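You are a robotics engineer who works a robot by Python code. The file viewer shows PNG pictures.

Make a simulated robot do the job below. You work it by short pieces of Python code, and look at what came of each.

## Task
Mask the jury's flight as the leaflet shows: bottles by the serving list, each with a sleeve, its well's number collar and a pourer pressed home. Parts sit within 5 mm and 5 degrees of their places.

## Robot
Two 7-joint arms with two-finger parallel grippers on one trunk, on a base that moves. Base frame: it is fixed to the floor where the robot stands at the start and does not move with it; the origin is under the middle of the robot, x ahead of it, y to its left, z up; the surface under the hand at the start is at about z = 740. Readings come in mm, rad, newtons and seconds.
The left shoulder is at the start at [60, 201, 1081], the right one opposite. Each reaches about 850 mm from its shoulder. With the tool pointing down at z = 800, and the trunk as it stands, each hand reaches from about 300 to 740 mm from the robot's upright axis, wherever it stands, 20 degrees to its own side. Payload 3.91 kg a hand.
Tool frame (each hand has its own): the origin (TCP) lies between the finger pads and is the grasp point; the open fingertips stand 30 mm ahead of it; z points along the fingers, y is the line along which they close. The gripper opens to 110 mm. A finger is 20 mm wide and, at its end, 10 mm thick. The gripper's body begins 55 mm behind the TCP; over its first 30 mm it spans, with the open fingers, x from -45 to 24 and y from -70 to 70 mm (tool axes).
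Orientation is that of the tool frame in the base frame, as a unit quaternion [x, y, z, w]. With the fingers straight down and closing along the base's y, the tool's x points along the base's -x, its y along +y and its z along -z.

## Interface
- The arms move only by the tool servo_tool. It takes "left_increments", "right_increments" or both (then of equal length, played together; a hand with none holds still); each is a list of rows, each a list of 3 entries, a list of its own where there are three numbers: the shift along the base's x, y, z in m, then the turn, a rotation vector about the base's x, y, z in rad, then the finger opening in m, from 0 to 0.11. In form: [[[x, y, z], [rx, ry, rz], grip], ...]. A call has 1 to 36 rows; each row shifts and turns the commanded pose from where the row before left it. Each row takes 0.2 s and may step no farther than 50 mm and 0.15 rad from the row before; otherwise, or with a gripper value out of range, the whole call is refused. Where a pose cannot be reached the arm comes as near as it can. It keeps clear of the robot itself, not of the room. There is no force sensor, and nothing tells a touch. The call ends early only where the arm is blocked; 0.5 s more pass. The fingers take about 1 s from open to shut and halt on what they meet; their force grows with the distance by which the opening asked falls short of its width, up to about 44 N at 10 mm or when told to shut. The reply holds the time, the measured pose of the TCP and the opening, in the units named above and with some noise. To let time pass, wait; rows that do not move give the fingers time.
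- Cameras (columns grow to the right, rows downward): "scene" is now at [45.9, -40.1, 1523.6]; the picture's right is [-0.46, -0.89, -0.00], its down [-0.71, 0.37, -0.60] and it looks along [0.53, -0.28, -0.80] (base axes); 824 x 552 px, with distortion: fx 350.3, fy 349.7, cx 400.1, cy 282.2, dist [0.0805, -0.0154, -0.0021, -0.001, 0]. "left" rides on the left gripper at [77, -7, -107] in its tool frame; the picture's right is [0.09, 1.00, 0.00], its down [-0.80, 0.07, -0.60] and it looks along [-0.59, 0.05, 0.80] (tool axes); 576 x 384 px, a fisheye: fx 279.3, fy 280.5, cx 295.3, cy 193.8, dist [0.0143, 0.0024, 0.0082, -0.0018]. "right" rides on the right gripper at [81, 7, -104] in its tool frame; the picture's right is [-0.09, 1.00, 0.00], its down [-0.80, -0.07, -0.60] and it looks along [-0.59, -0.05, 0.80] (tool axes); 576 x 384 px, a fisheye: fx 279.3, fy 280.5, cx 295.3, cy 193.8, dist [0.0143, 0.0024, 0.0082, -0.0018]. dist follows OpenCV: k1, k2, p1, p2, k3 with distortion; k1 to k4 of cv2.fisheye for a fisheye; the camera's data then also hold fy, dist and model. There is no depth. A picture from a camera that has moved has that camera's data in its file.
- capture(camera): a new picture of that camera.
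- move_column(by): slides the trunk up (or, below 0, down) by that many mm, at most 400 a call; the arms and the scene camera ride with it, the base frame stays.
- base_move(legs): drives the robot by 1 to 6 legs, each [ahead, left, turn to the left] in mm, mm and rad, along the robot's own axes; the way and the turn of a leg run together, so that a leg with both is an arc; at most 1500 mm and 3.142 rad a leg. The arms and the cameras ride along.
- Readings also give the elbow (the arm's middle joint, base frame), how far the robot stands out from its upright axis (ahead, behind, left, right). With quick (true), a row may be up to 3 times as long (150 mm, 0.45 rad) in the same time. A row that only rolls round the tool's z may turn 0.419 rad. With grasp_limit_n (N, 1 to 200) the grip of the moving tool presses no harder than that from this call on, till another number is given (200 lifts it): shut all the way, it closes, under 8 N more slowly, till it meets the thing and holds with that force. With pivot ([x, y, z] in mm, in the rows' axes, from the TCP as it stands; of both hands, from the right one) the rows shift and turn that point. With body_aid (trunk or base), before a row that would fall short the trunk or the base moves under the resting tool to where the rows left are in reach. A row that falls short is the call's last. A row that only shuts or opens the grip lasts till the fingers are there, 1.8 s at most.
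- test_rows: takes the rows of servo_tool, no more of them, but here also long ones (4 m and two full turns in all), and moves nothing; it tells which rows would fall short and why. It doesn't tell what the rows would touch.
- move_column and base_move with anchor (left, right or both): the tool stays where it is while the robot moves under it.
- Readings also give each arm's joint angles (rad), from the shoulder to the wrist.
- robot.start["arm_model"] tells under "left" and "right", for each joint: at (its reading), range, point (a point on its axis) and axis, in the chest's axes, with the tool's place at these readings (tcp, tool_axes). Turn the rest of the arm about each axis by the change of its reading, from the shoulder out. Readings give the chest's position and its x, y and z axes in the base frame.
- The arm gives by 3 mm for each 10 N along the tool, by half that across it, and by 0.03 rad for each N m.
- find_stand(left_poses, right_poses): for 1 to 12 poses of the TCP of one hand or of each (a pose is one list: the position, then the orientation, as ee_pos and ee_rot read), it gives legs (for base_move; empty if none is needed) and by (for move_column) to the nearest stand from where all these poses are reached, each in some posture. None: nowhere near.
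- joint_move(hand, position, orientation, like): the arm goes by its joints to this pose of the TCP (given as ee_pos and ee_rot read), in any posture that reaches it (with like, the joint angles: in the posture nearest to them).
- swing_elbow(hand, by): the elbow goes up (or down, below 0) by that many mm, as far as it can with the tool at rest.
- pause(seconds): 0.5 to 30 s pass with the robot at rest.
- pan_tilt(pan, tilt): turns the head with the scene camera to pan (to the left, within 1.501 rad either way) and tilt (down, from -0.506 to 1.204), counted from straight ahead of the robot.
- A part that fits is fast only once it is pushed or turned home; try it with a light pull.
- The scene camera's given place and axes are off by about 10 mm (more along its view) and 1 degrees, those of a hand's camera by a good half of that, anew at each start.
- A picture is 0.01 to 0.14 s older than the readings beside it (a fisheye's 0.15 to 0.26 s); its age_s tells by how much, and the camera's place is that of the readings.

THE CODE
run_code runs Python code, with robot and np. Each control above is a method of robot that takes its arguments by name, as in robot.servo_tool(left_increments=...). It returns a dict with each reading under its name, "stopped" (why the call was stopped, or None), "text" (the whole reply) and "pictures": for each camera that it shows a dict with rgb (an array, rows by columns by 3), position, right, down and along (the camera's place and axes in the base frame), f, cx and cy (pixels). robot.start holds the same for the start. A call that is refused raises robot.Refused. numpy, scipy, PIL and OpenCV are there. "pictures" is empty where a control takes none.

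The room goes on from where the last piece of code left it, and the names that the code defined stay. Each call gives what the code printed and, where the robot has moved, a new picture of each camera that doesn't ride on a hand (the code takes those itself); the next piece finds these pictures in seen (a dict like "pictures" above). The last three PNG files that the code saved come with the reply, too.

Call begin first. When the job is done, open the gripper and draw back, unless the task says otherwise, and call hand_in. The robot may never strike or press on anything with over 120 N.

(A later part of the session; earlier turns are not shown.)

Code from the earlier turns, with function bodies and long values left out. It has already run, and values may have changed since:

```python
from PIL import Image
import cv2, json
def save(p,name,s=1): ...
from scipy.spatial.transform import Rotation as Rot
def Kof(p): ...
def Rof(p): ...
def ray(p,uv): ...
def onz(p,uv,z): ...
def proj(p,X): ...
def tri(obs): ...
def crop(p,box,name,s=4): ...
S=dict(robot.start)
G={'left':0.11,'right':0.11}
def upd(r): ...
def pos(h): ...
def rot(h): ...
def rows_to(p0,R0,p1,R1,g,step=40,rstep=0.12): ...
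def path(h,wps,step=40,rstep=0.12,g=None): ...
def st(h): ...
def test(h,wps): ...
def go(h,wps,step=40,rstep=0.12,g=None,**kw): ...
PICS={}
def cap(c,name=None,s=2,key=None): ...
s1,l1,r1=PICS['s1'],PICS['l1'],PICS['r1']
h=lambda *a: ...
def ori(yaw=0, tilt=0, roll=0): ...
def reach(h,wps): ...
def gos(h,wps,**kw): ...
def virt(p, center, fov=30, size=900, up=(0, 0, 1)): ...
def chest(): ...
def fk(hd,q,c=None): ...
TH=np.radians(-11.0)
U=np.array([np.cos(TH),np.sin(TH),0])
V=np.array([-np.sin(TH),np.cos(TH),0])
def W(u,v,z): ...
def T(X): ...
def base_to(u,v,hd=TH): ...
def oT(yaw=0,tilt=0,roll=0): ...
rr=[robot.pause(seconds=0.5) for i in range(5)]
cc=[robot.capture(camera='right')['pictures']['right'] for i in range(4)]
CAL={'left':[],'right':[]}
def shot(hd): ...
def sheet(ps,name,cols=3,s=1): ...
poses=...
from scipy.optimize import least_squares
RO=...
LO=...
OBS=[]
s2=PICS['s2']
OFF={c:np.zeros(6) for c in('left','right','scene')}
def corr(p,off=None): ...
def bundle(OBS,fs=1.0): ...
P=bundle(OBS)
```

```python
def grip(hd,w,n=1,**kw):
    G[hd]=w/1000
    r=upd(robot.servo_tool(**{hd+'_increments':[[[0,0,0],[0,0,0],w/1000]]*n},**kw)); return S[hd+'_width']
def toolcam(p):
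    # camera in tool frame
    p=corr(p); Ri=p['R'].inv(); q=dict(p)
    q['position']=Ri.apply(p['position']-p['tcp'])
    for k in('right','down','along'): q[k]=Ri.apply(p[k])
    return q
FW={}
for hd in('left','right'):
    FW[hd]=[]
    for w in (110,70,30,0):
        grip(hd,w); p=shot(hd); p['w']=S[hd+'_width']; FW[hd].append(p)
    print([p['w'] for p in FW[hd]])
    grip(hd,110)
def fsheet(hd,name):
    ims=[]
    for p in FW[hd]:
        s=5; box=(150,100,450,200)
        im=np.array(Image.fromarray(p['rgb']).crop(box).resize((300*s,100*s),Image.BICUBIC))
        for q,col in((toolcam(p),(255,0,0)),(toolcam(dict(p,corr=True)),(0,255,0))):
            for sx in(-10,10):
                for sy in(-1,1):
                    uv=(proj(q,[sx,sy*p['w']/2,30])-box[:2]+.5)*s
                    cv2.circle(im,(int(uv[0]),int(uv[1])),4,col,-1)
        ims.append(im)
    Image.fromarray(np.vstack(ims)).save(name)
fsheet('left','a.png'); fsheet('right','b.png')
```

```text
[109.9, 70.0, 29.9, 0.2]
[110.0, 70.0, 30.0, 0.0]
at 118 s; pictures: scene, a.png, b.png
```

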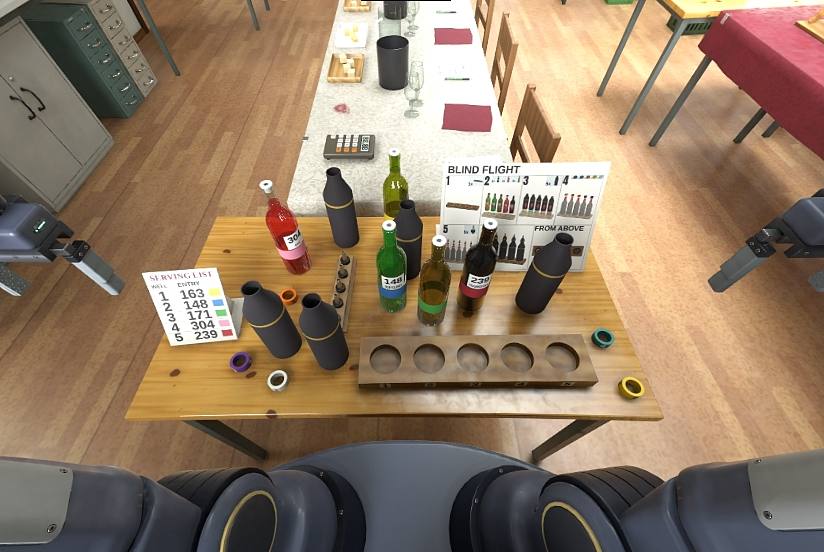

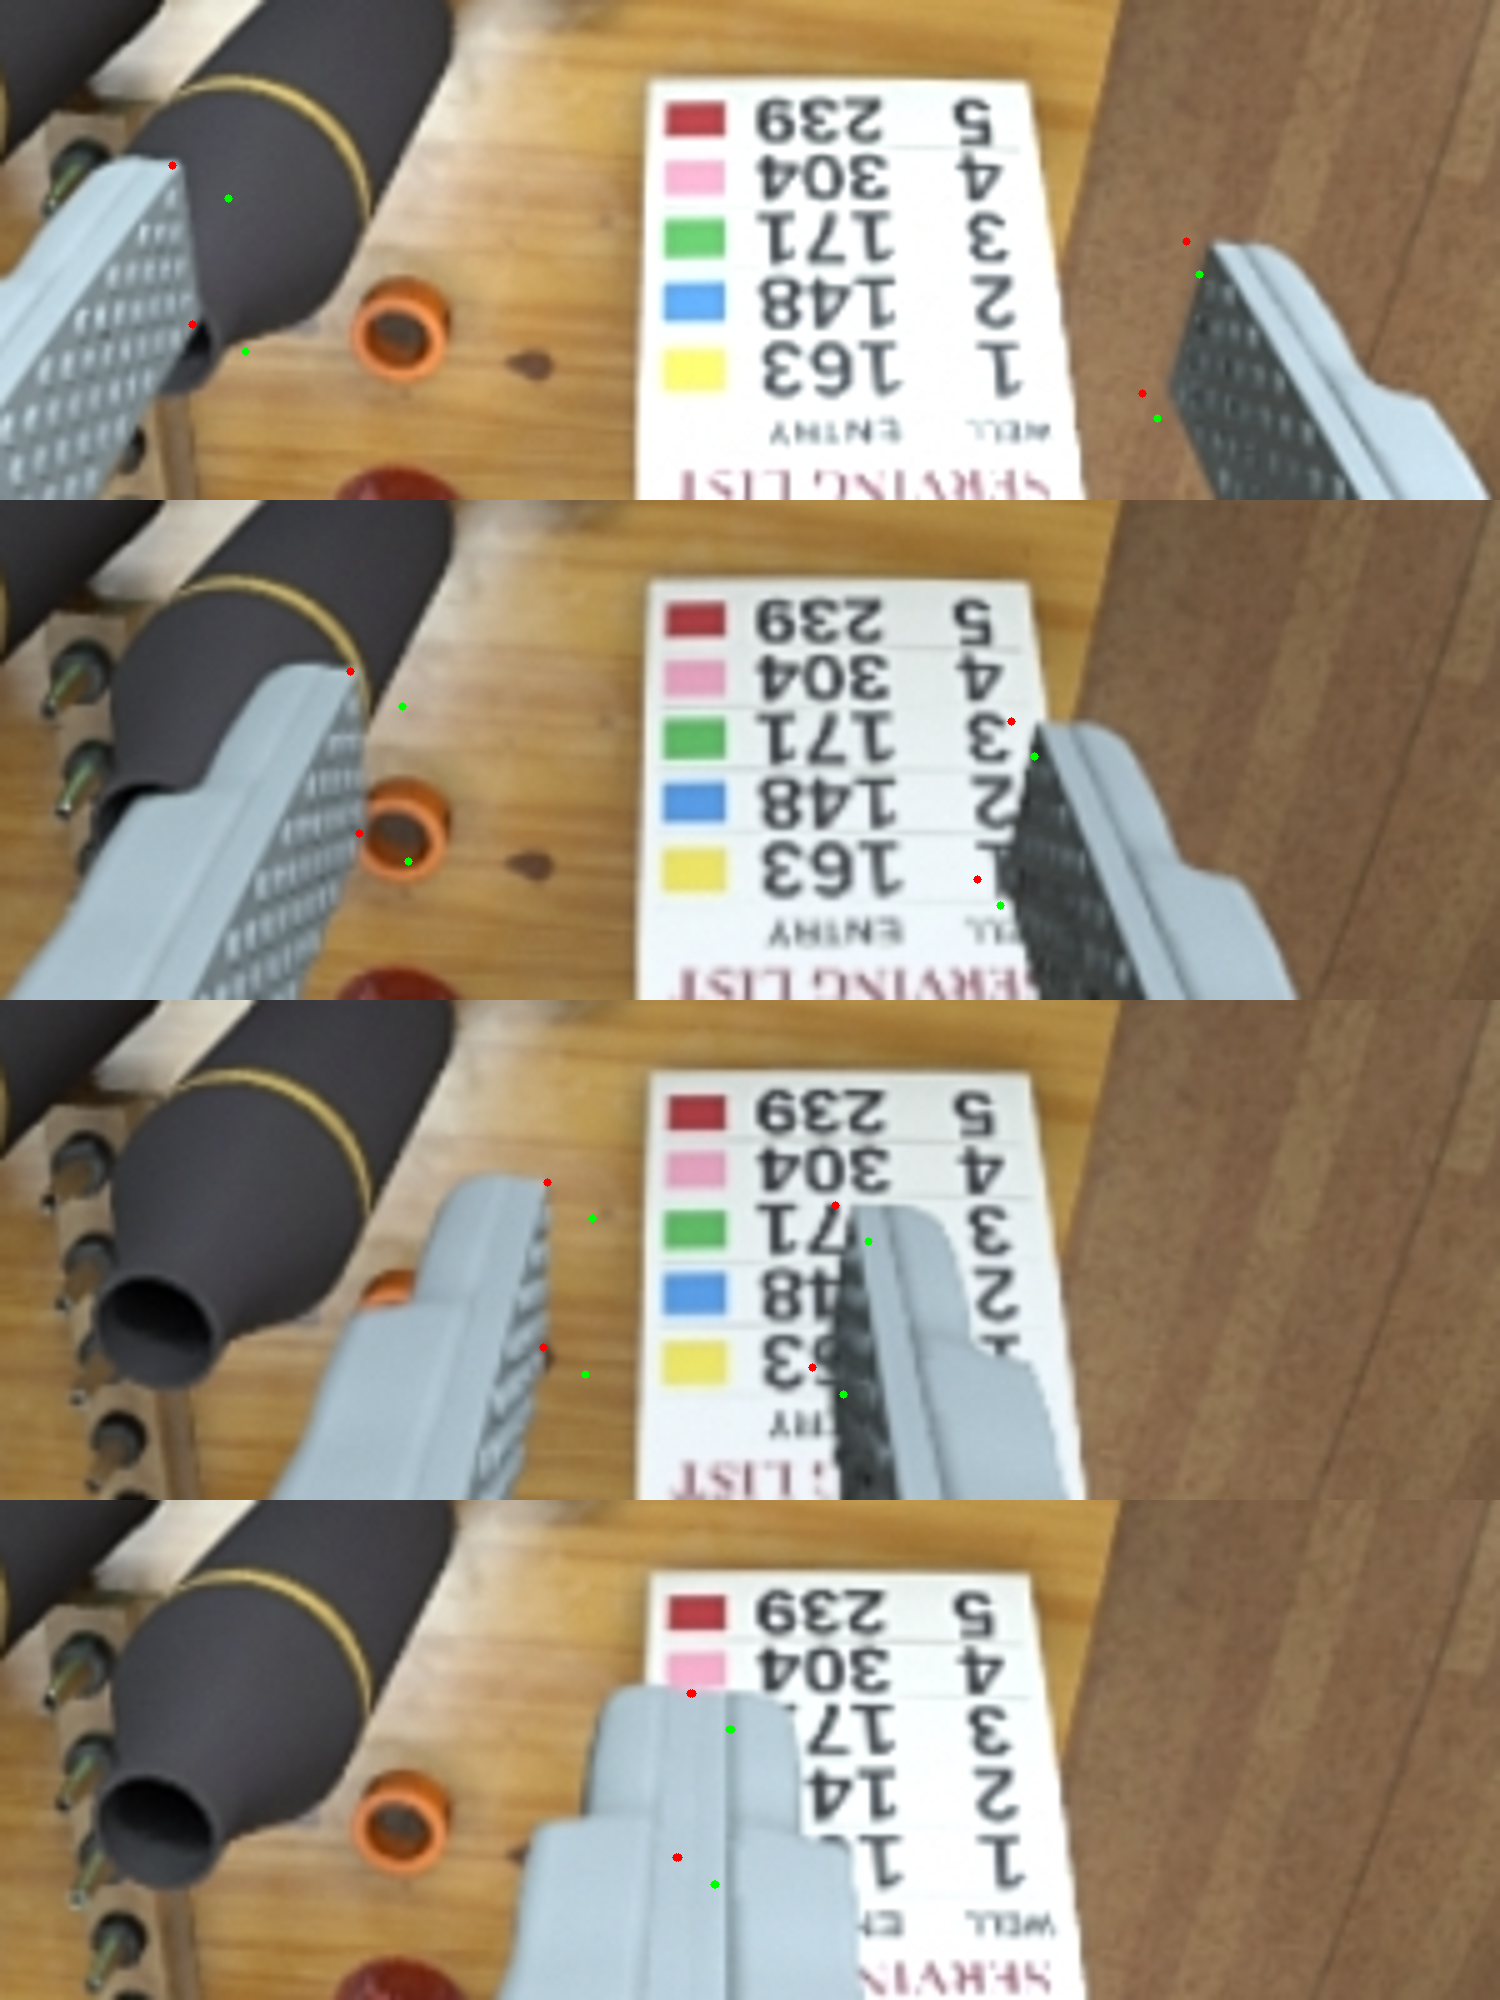

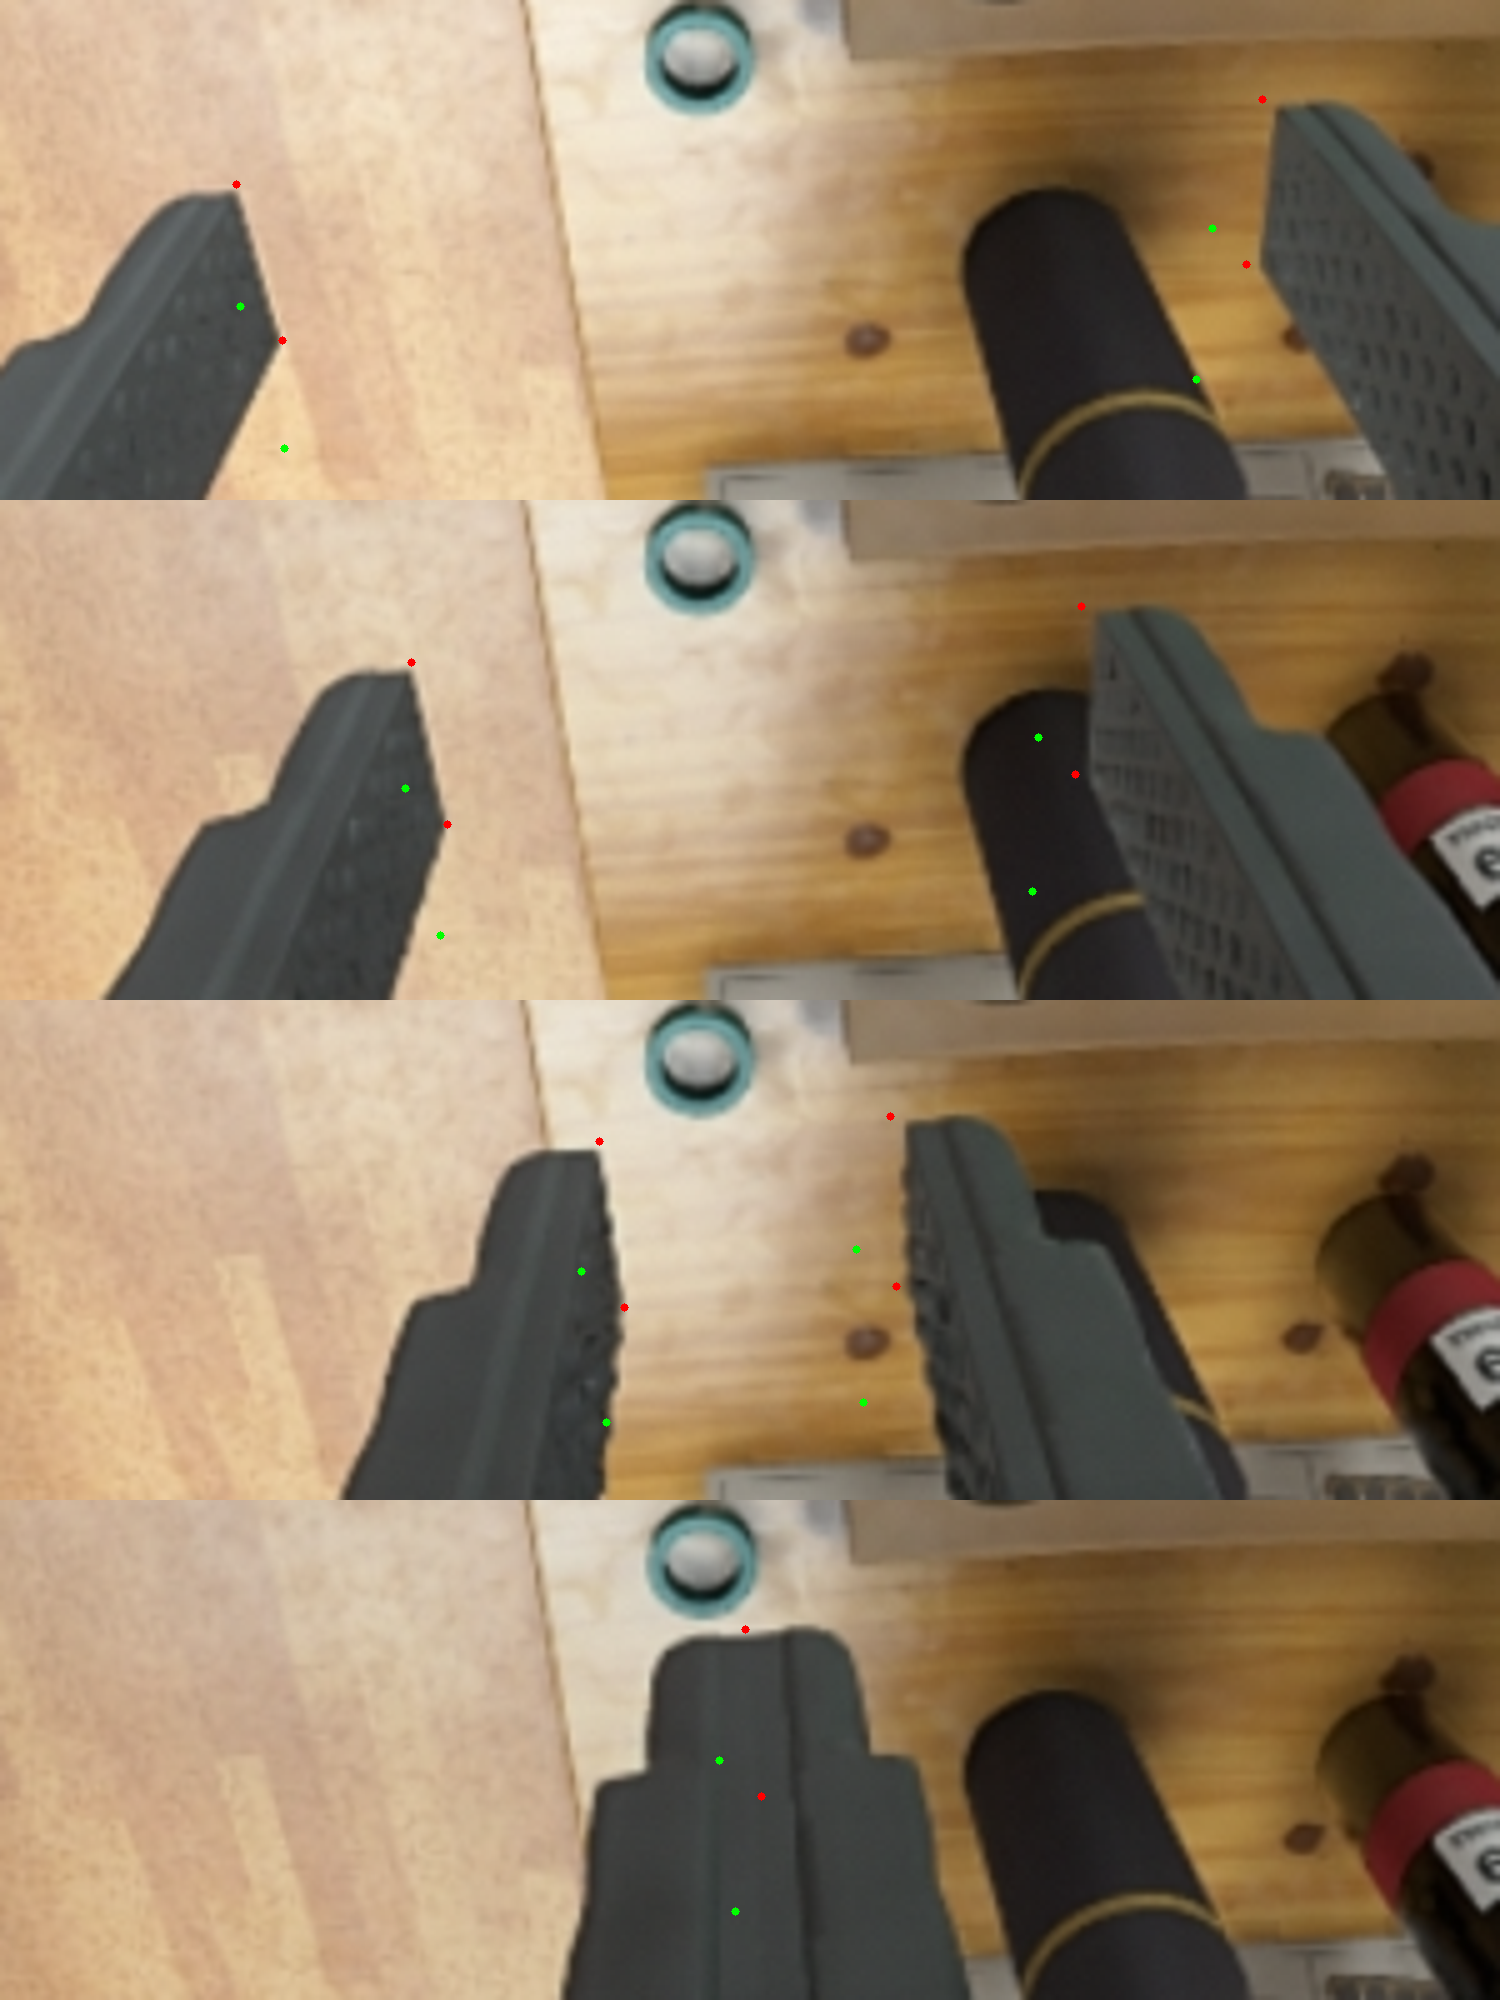

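```python
def topv(p,C,half=40,res=0.25,n=None):
    # top-down patch in table axes: up = +u, left = +v
    p=corr(p); N=int(2*half/res); a=(np.arange(N)-N/2+.5)*res
    cc,rr=np.meshgrid(a,a)
    X=np.array(C,float)-rr[...,None]*U-cc[...,None]*V
    uv=proj(p,X.reshape(-1,3)).reshape(N,N,2).astype(np.float32)
    return cv2.remap(p['rgb'],uv[...,0],uv[...,1],cv2.INTER_CUBIC)
def grid(im,half,res,step=10,col=(0,255,255)):
    im=im.copy(); N=im.shape[0]
    for k in np.arange(-(half//step)*step,half+.1,step):
        x=int(round(N/2+k/res))
        for j in np.arange(-(half//step)*step,half+.1,step):
            y=int(round(N/2+j/res)); cv2.circle(im,(x,y),1 if (k or j) else 2,col if (k or j) else (255,0,0),-1)
    return im
def mosaic(ims,name,cols=5):
    H=max(i.shape[0] for i in ims);Wd=max(i.shape[1] for i in ims); rows=(len(ims)+cols-1)//cols
    M=np.zeros((rows*H,cols*Wd,3),np.uint8)
    for i,m in enumerate(ims): M[i//cols*H:i//cols*H+m.shape[0],i%cols*Wd:i%cols*Wd+m.shape[1]]=m
    Image.fromarray(M).save(name)
ims=[]
for n,half in(('w3',50),('b171',25),('b148',25),('white',30),('teal',30),('sB',30)):
    o=[p for p,m,uv in OBS if m==n and p['cam']!='scene']
    o.sort(key=lambda p:np.linalg.norm(p['position']-P[n]))
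    for p in (o*2)[:5]: ims.append(grid(topv(p,P[n],half,half/160),half,half/160))
mosaic(ims,'a.png')
```

```text
at 118 s; pictures: a.png
```

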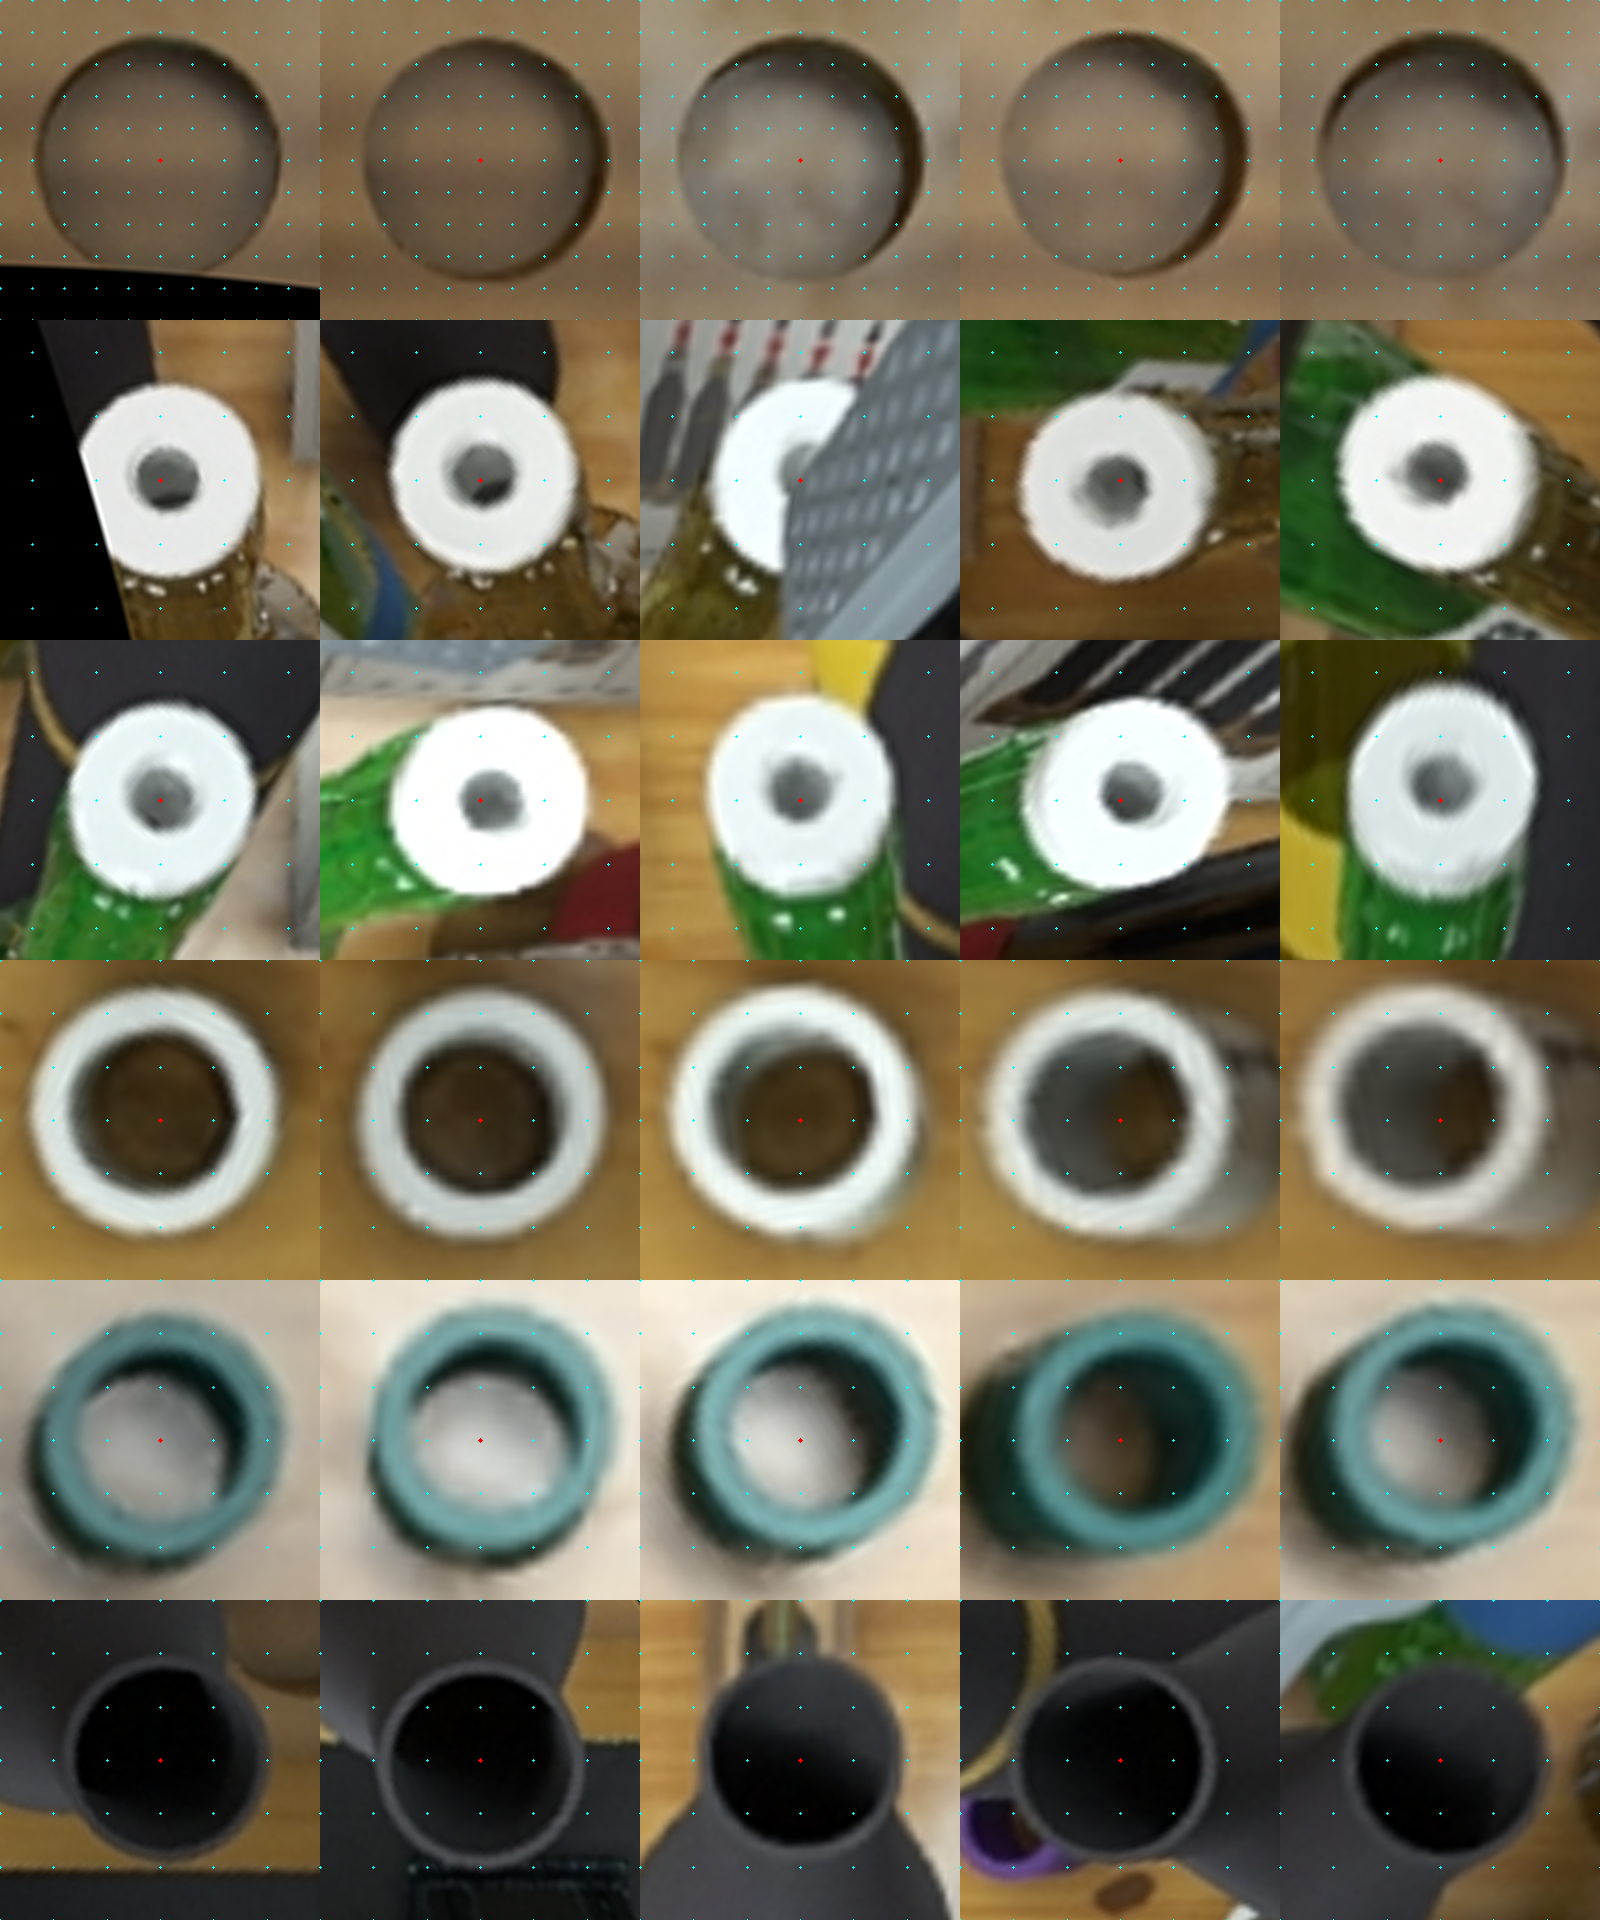

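```python
from scipy.ndimage import map_coordinates, gaussian_filter1d
def samp(p,X):
    uv=proj(p,X.reshape(-1,3)).reshape(-1,2)
    im=p['rgb'].astype(np.float32)
    val=np.stack([map_coordinates(im[...,c],[uv[:,1],uv[:,0]],order=1,cval=np.nan) for c in range(3)],-1)
    return val.reshape(X.shape[:-1]+(3,))
def circ(p,C,rings,rng=3.0,it=3,fitr=False,mask=None,dbg=False):
    # rings: (radius, polarity(+1 brighter outside, -1 darker outside, 0 any), height of near-side wall, arc selector)
    p=corr(p); C=np.array(C,float); dr=0
    for k in range(it):
        vd=C-p['position']; vh=vd[:2]/max(np.linalg.norm(vd[:2]),1e-6); sl=np.linalg.norm(vd[:2])/abs(vd[2])
        A=[];b=[];w=[];pts=[]
        t=np.arange(-rng-1,rng+1.01,0.1)
        for r,pol,hw,sel in rings:
            ang=np.radians(np.arange(0,360,5)); n=np.c_[np.cos(ang),np.sin(ang),0*ang]
            far=n[:,:2]@vh
            keep=np.ones(len(n),bool) if sel is None else sel(far,n)
            n=n[keep];far=far[keep]
            base=C+n*(r+dr); base[far<0,2]-=hw
            X=base[:,None,:]+n[:,None,:]*t[None,:,None]
            I=samp(p,X); pxmm=np.linalg.norm(vd)/p['f']
            g=gaussian_filter1d(I,max(0.5*pxmm/0.1,1),axis=1,order=1,mode='nearest')
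            s=np.linalg.norm(g,axis=2) if pol==0 else pol*g.sum(2)
            s=s[:,10:-10]; tt=t[10:-10]
            for i in range(len(n)):
                if np.isnan(s[i]).any(): continue
                j=np.argmax(s[i])
                if j in(0,len(tt)-1) or s[i,j]<=0: continue
                P3=base[i]+n[i]*tt[j]
                if mask is not None and not mask(proj(p,P3)): continue
                A.append([n[i,0],n[i,1],1 if fitr else 0]); b.append(tt[j]); w.append(s[i,j]); pts.append(P3)
        A=np.array(A);b=np.array(b);w=np.array(w)
        if len(b)<8: return C,99,0,0
        w=np.sqrt(np.minimum(w/np.percentile(w,60),1))
        s=least_squares(lambda x:np.r_[w*(A@x-b),x[2]*1e-3],np.zeros(3),loss='cauchy',f_scale=0.3*max(pxmm,0.6))
        C=C+np.r_[s.x[:2],0]; dr+=s.x[2]; e=A@s.x-b; rng=max(rng*0.7,1.5*pxmm,1.2)
    inl=np.abs(e)<0.7*max(pxmm,0.6)
    out=(C,float(np.median(np.abs(e))),int(inl.sum()),dr)
    return out+(np.array(pts)[inl],) if dbg else out
FAR=lambda lim:(lambda f,n:f>lim)
MOD={'w':[(38,1,0,None)],'b':[(14.5,-1,3.0,None)],'s':[(17,1,0,None)],'c':[(22.5,0,0,FAR(-0.2)),(16,0,0,None)]}
def kind(n): return 'c' if n in('white','yellow','teal','orange','purple') else n[0]
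OBS2=[]; drs={k:[] for k in MOD}
for p,n,uv in OBS:
    C=onz(corr(p),uv,P[n][2]); k=kind(n)
    C2,e,ni,dr=circ(p,C,MOD[k],rng=3,fitr=True)
    if ni>35 and p['cam']!='scene': drs[k].append(dr)
for k in drs: print(k,len(drs[k]),np.percentile(drs[k],[20,50,80]))
```

```text
w 59 [0.3 0.4 0.5]
b 25 [-0.2 -0.1  0. ]
s 21 [0.  0.7 1.1]
c 42 [-0.2 -0.1  0.2]
at 118 s; pictures: none, as the robot has not moved
```

```python
MOD['w']=[(38.4,1,0,None)]; MOD['b']=[(14.4,-1,3.0,None)]; MOD['s']=[(17.3,1,0,None)]
FT={'left':[(109.9,-1,10,182,160),(109.9,-1,-10,200,317),(109.9,1,10,1214,243),(109.9,1,-10,1170,389),(70,-1,10,355,668),(70,1,10,1038,723),(29.9,-1,10,547,1179),(29.9,1,10,855,1206),(0,0,10,693,1689)],
'right':[(110,-1,10,236,192),(110,-1,-10,281,340),(110,1,10,1278,108),(110,1,-10,1262,268),(70,-1,10,410,670),(70,-1,-10,444,824),(70,1,10,1096,614),(70,1,-10,1090,776),(30,-1,10,599,1151),(30,1,10,906,1124),(0,0,10,750,1635)]}
def refine(OBS):
    out=[]
    for p,n,uv in OBS:
        if p['cam']=='scene': out.append([p,n,uv]); continue
        C=onz(corr(p),uv,P[n][2]); C2,e,ni,dr=circ(p,C,MOD[kind(n)],rng=3)
        if ni>=35 and np.linalg.norm(C2-C)<4: out.append([p,n,proj(corr(p),C2)])
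    return out
def bundle2(OBS,fs=0.5):
    names=sorted({o[1] for o in OBS}); cams=['left','right','scene']
    X0=np.array([P[m] if m in P else tri([(corr(p),uv) for p,n,uv in OBS if n==m])[0] for m in names])
    grp={}
    for p,n,uv in OBS: grp.setdefault(id(p),[p,[],[]]); grp[id(p)][1].append(names.index(n)); grp[id(p)][2].append(uv)
    def res(x):
        X=x[21:].reshape(-1,3); out=[]
        for p,idx,uv in grp.values():
            o=x[6*cams.index(p['cam']):][:6]
            out.append((proj(corr(p,o),X[idx]).reshape(-1,2)-np.array(uv)).ravel()*(0.6 if p['cam']=='scene' else 1))
        for hd in FT:
            q=toolcam(corr(FW[hd][0],x[6*cams.index(hd):][:6])); a=np.array(FT[hd],float)
            Xf=np.c_[a[:,2]*(1+x[19]/10),a[:,1]*(a[:,0]/2+x[18]),np.full(len(a),30+x[20])]
            out.append((proj(q,Xf)-np.c_[a[:,3]/5+150-.5,(a[:,4]%500)/5+100-.5]).ravel())
        out.append(x[:18]/np.tile([10,10,10,.02,.02,.02],3)*.5); out.append(x[18:21]*[0.1,0.5,1])
        return np.concatenate(out)
    x0=np.r_[np.concatenate([OFF[c] for c in cams]),0,0,0,X0.ravel()]
    s=least_squares(res,x0,loss='soft_l1',f_scale=fs,x_scale='jac')
    for i,c in enumerate(cams): OFF[c]=s.x[6*i:6*i+6]; print(c,OFF[c][:3],np.round(np.degrees(OFF[c][3:]),2).tolist())
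    print('rms',np.sqrt(np.mean(s.fun[:-21]**2)),'finger',s.x[18:21],s.fun[-61:-21])
    return dict(zip(names,s.x[21:].reshape(-1,3)))
for k in range(2):
    OBS2=refine(OBS); print(len(OBS),len(OBS2)); P=bundle2(OBS2)
for n in P: print(n,T(P[n]),sum(o[1]==n for o in OBS2))
for hd in CAL:
    for i,p0 in enumerate(CAL[hd]):
        print(hd,i,[(n,np.round(T(onz(corr(p),uv,P[n][2])-P[n])[:2],1).tolist()) for p,n,uv in OBS2 if p is p0])
```

```text
186 160
left [1.8 2.9 7.7] [0.02, 0.16, 0.02]
right [-3.3 10.6 10.1] [-0.39, -0.08, 0.2]
scene [-2.7  1.   6.2] [-0.02, -0.64, 0.42]
rms 0.5679588261163724 finger [ 1.  -0.4  0.1] [-0.7  0.5 -0.6  0.1 -1.  -0.3 -0.8 -0.1  0.3  0.3 -0.3 -0.3 -0.3  0.1 -0.9 -0.6  1.1  0.3 -0.3  0.3 -0.5  0.7 -0.2 -0.3 -0.4 -0.6 -0.1  0.1  0.1  0.5  0.2
 -0.2  0.  -0.3 -0.5 -0.2  0.1 -0.   0.2  0.1]
186 162
left [1.9 2.9 7.5] [0.02, 0.17, 0.0]
right [-3.3 10.6 10.2] [-0.4, -0.07, 0.19]
scene [-2.5  1.2  6. ] [0.0, -0.66, 0.43]
rms 0.5795048887201889 finger [ 1.  -0.4  0.1] [-0.7  0.5 -0.7  0.1 -1.2 -0.2 -1.  -0.1  0.2  0.3 -0.5 -0.2 -0.4  0.2 -1.  -0.5  1.   0.3 -0.3  0.3 -0.5  0.7 -0.2 -0.3 -0.4 -0.6 -0.1  0.1  0.1  0.5  0.2
 -0.2  0.  -0.3 -0.5 -0.3  0.1 -0.   0.2  0.1]
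b148 [ 651.  -116.7 1044.2] 9
b163 [ 910.3 -124.5 1041.5] 3
b171 [ 607.1 -219.6 1043. ] 10
b239 [ 653.7 -330.4 1043.1] 6
b304 [ 778.   167.1 1047.3] 2
orange [665.  176.3 758.5] 7
purple [472.7 256.  756.2] 6
sA [524.8 159.7 994.8] 7
sB [493.   34.3 995.4] 9
sC [901.1  37.8 986.1] 3
sD [ 770.4 -156.7  994.7] 4
sE [ 650.9 -496.3  994.6] 4
teal [ 534.3 -646.1  751.7] 13
w1 [ 466.4 -100.8  773.5] 13
w2 [ 468.1 -206.5  773.3] 14
w3 [ 469.8 -312.4  772.9] 14
w4 [ 471.6 -418.4  772.2] 13
w5 [ 473.5 -524.5  771.6] 10
white [423.  153.9 759.3] 7
yellow [ 408.9 -668.3  751.1] 8
left 0 [('white', [-0.3, -1.1]), ('purple', [-0.7, -1.2]), ('sA', [-1.0, -2.0]), ('sB', [-1.0, 0.2]), ('w1', [-0.3, 0.1])]
left 1 [('white', [0.9, -0.2]), ('purple', [0.6, 0.5]), ('orange', [0.5, -0.9]), ('sA', [1.5, -0.7])]
left 2 [('orange', [-0.1, 0.8]), ('sA', [0.4, 1.1]), ('sB', [1.4, 1.4])]
left 3 [('orange', [-0.5, 0.1]), ('sA', [0.0, 0.1])]
left 4 [('b148', [2.3, -0.0]), ('orange', [1.0, -0.4])]
left 5 [('orange', [0.1, -0.2]), ('sB', [0.1, -0.5])]
left 6 [('b148', [-1.1, -0.0]), ('w1', [-1.3, 0.2]), ('w2', [-1.2, -0.2]), ('w3', [-1.3, -0.5]), ('sD', [0.5, -0.2])]
left 7 [('b148', [-0.8, -0.4]), ('b171', [-1.5, -0.6]), ('w2', [-0.7, 0.5]), ('w3', [-0.6, 0.7]), ('w4', [-1.0, 0.9]), ('yellow', [-0.8, 2.1])]
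left 8 [('b148', [0.9, -0.7]), ('teal', [0.6, -2.0]), ('sB', [-0.3, 0.4])]
left 9 [('w1', [-0.8, -0.2]), ('w2', [-0.9, -0.3]), ('w3', [-0.4, 0.1]), ('w4', [-0.3, 0.4]), ('teal', [0.6, 1.1]), ('white', [-1.2, 1.8]), ('purple', [-2.4, -1.7])]
left 10 [('w1', [-0.1, -0.7]), ('w2', [0.1, -0.8]), ('w3', [0.5, -1.1]), ('w4', [0.8, -1.6]), ('b148', [0.4, 0.1])]
left 11 [('b148', [0.3, 1.0]), ('b171', [0.7, 0.3]), ('orange', [-0.8, 1.3]), ('sB', [0.3, 0.4]), ('sA', [-0.9, 1.1]), ('teal', [3.1, -1.0])]
left 12 [('white', [0.1, 0.5]), ('purple', [0.4, 1.7]), ('sB', [-0.2, -0.5]), ('w1', [-0.2, 0.2]), ('w2', [-0.1, 0.3]), ('w3', [-0.1, 0.9]), ('w4', [-0.1, 0.9]), ('w5', [0.1, 1.3])]
right 0 [('yellow', [0.3, -0.4]), ('teal', [-4.1, -0.1]), ('w5', [-0.2, -0.5]), ('w4', [-0.2, -0.2]), ('w3', [-0.1, -0.3]), ('w2', [-0.1, -0.0]), ('w1', [0.0, 0.3])]
right 1 [('yellow', [-0.8, 1.2]), ('teal', [-3.8, 4.2]), ('w5', [-1.2, 1.9]), ('sE', [-0.3, -0.0])]
right 2 [('teal', [2.4, -3.8]), ('w5', [0.0, -0.3]), ('w4', [0.0, -0.4]), ('w3', [0.1, -0.3]), ('w2', [0.0, -0.1]), ('w1', [0.1, 0.6])]
right 3 [('yellow', [-0.6, -2.6]), ('teal', [-0.5, 2.6]), ('w5', [-0.2, 1.0]), ('w4', [-0.1, 1.0]), ('w3', [-0.2, 0.9]), ('w2', [-0.2, 0.9]), ('w1', [-0.1, 1.3])]
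right 4 [('b239', [0.6, -0.9]), ('b171', [1.0, -0.5]), ('w2', [0.9, -0.8]), ('w1', [1.4, -0.5])]
right 5 [('b239', [-0.1, 0.2]), ('b171', [0.1, 0.1]), ('sD', [-0.2, -0.1]), ('w1', [0.7, 0.2]), ('w2', [0.2, -0.0]), ('w3', [-0.1, -0.0]), ('w4', [-0.6, -0.3]), ('b163', [0.2, 0.1]), ('sC', [-1.5, -1.4])]
right 6 [('b239', [0.3, -0.0]), ('b171', [0.6, -0.9]), ('w1', [1.2, -1.8])]
right 7 [('b171', [1.3, -0.1]), ('yellow', [0.4, -7.8]), ('teal', [1.4, -1.9]), ('w5', [1.2, -1.4]), ('w4', [1.4, -0.8]), ('w3', [1.5, -0.3]), ('w2', [1.5, -0.1])]
right 8 [('b171', [-0.9, -0.0]), ('w3', [0.3, -0.7]), ('w4', [0.1, -0.6]), ('w5', [0.1, -0.8]), ('yellow', [1.5, 0.9]), ('teal', [0.3, -0.6])]
right 9 [('teal', [-0.4, 3.5]), ('sE', [0.8, -0.1]), ('b239', [-1.3, 1.0]), ('b171', [-0.6, 0.7]), ('b148', [-0.5, 0.2])]
right 10 [('yellow', [0.0, 3.1]), ('teal', [-0.5, 0.3]), ('w5', [0.3, 0.2]), ('w4', [0.5, 0.2]), ('w3', [0.4, -0.0]), ('w2', [0.5, 0.1]), ('white', [0.7, -4.5]), ('purple', [0.4, -0.1]), ('sB', [1.3, 0.1])]
at 118 s; pictures: none, as the robot has not moved
```

```python
def sidev(p,C,z0,z1,half=50,res=0.4,step=10,g=True):
    p=corr(p); d=np.array(C,float)-p['position']; d[2]=0; d/=np.linalg.norm(d); rt=np.cross(d,[0,0,1])
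    a=np.arange(-half,half,res)+res/2; z=np.arange(z1,z0,-res)-res/2
    aa,zz=np.meshgrid(a,z); X=np.array([C[0],C[1],0])+aa[...,None]*rt+zz[...,None]*np.array([0,0,1.])
    uv=proj(p,X.reshape(-1,3)).reshape(aa.shape+(2,)).astype(np.float32)
    im=cv2.remap(p['rgb'],uv[...,0],uv[...,1],cv2.INTER_CUBIC)
    if g:
        for zz in np.arange(np.ceil(z0/step)*step,z1,step):
            y=int((z1-zz)/res)
            for k in np.arange(-(half//step)*step,half+.1,step): cv2.circle(im,(int((k+half)/res),y),1,(255,0,0) if k==0 else (0,255,255),-1)
            if zz%(2*step)==0 or res<0.2: cv2.putText(im,str(int(zz)),(0,y+4),0,0.35,(255,255,255),1)
    return im
mosaic([sidev(CAL['right'][9],P['b171'],700,1070),sidev(CAL['left'][11],P['b148'],700,1070),sidev(CAL['left'][10],P['b148'],700,1070),sidev(CAL['left'][5],P['b304'],700,1070),sidev(CAL['left'][4],P['sC'],700,1070),sidev(CAL['right'][9],P['sE'],700,1070),sidev(CAL['right'][5],P['b163'],700,1070)],'a.png',7)
ims=[]
for p,c in [(CAL['left'][3],W(680,32,780)),(CAL['left'][5],W(680,32,780)),(CAL['left'][10],W(680,32,780)),(CAL['left'][11],W(680,32,780)),(CAL['left'][8],W(680,32,780)),(CAL['right'][7],W(680,32,780))]:
    ims.append(virt(corr(p),c,34,600)['rgb'])
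mosaic(ims,'b.png',3)
```

```text
at 118 s; pictures: a.png, b.png
```

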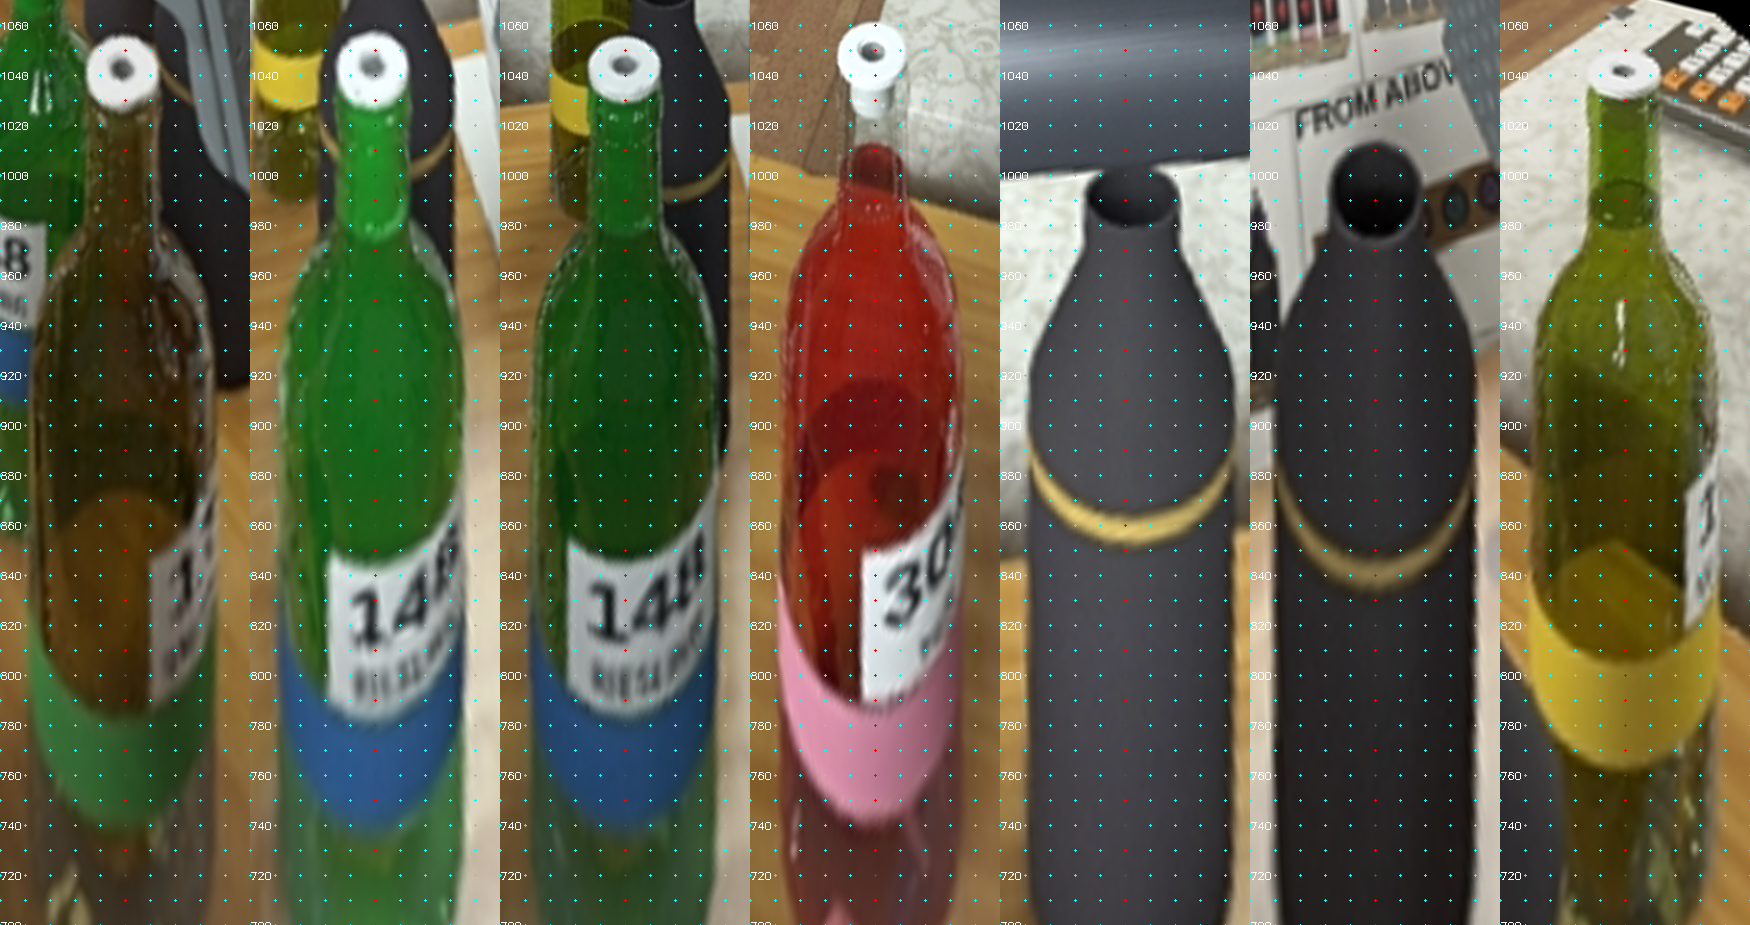

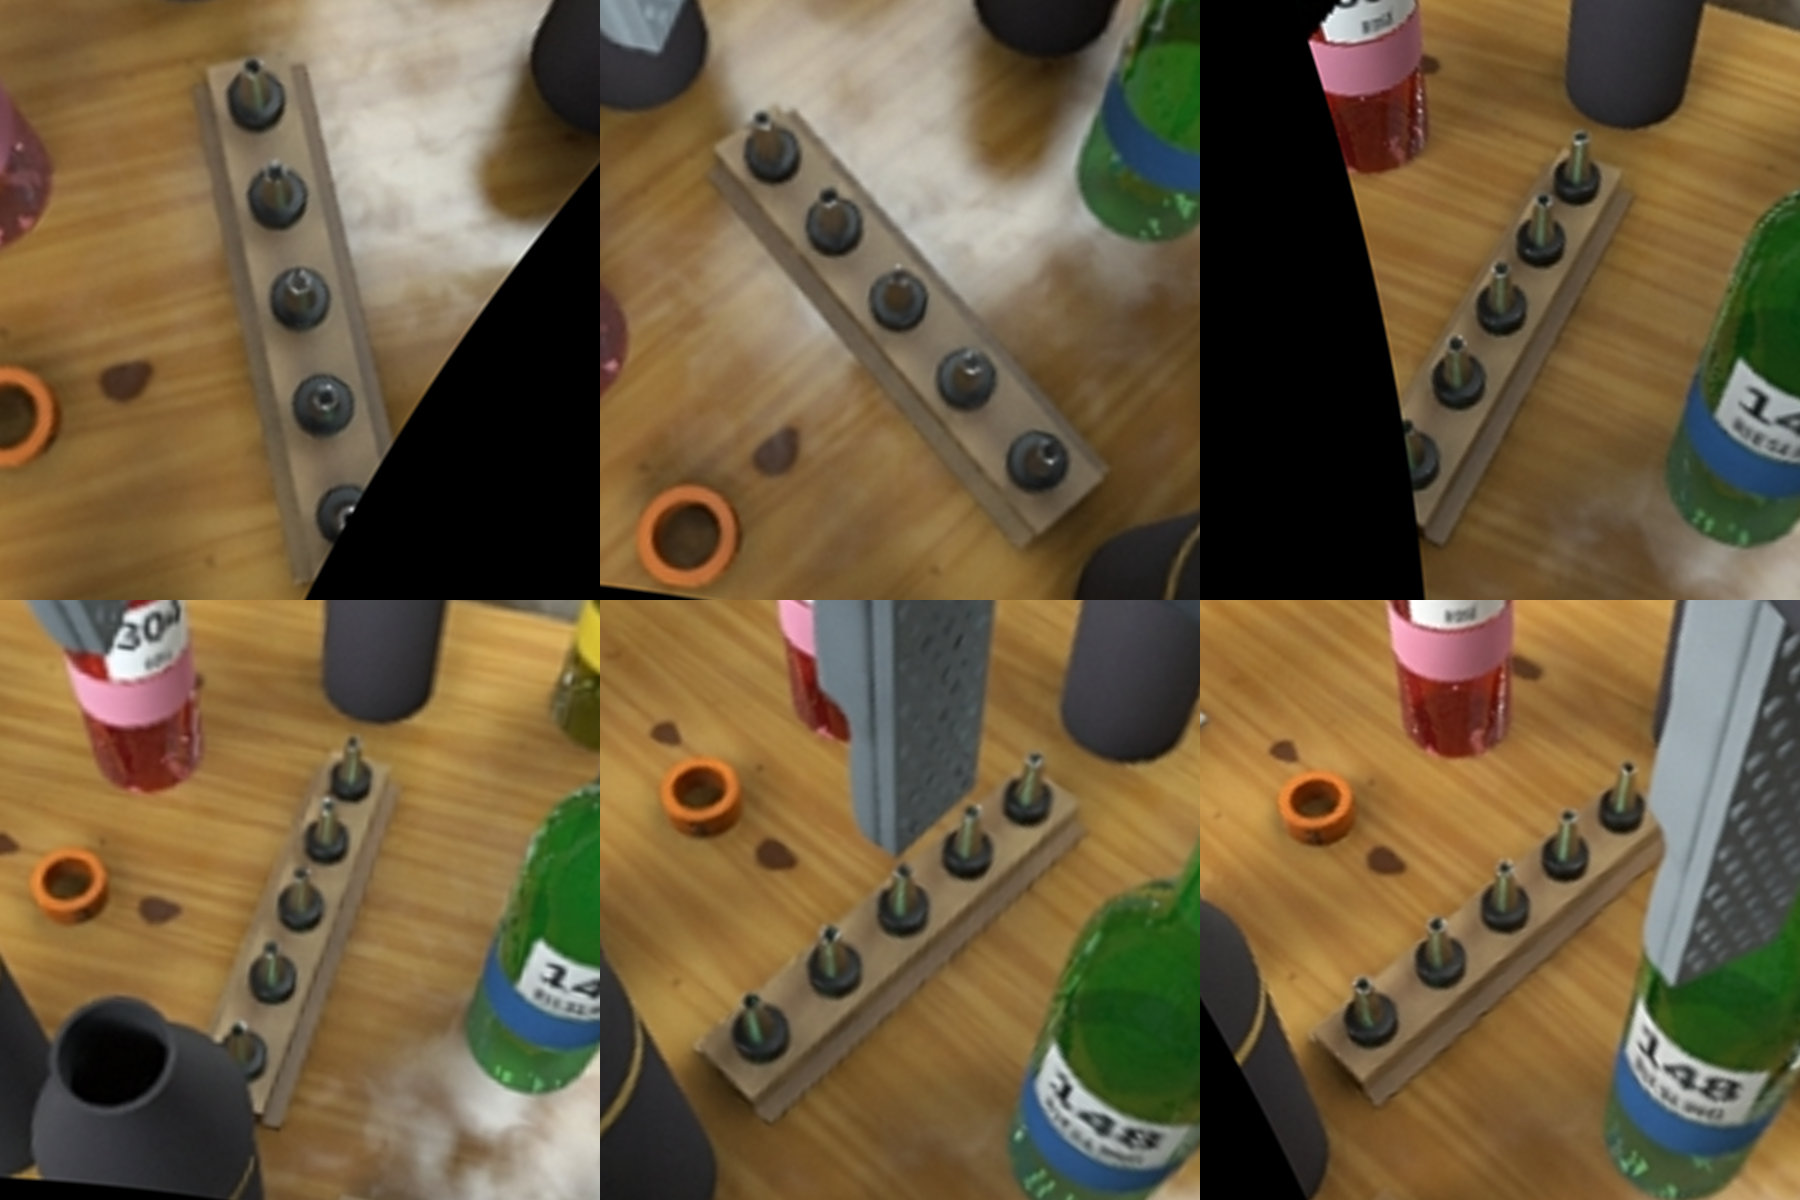

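```python
def unwrap(p,C,r,z0,z1,res=0.5,dang=0.5,ticks=True):
    # angle 0 = facing the front (-u); positive = toward -v (right as seen from the front) = counter-clockwise from above
    p=corr(p); a=np.radians(np.arange(-180,180,dang)+dang/2); z=np.arange(z1,z0,-res)
    n=-np.cos(a)[:,None]*U-np.sin(a)[:,None]*V
    X=np.array([C[0],C[1],0])+r*n[None]+z[:,None,None]*np.array([0,0,1.])
    vis=((p['position']-X)*n[None]).sum(-1)>0
    uv=proj(p,X.reshape(-1,3)).reshape(X.shape[:2]+(2,)).astype(np.float32)
    im=cv2.remap(p['rgb'],uv[...,0],uv[...,1],cv2.INTER_CUBIC); im[~vis]=40
    if ticks:
        for k in range(-180,180,10):
            x=int((k+180)/dang); cv2.line(im,(x,0),(x,8 if k%30==0 else 4),(0,255,255),1)
            if k%30==0: cv2.putText(im,str(k),(x-8,19),0,0.35,(0,255,255),1)
    return im
ims=[]
for n,ps_ in [('b148',[CAL['right'][9],CAL['left'][11]]),('b171',[CAL['right'][0],PICS['r3']]),('b239',[CAL['right'][9],CAL['right'][3]]),('b304',[CAL['right'][7],CAL['left'][5]]),('b163',[PICS['r2'],PICS['r3']])]:
    for p in ps_: ims.append(unwrap(p,P[n],37,800,910))
mosaic(ims,'a.png',2)
ims=[]
for n in ['white','yellow','orange','teal','purple']:
    o=[p for p,m,uv in OBS if m==n]
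    def sc(p):
        d=P[n]-p['position']; return np.linalg.norm(d[:2])/np.linalg.norm(d)**2*p['f']
    o.sort(key=lambda p:-sc(p))
    for p in o[:4]: ims.append(virt(corr(p),P[n]-[0,0,8],np.degrees(70/np.linalg.norm(P[n]-p['position'])),300)['rgb'])
mosaic(ims,'b.png',4)
```

```text
at 118 s; pictures: a.png, b.png
```

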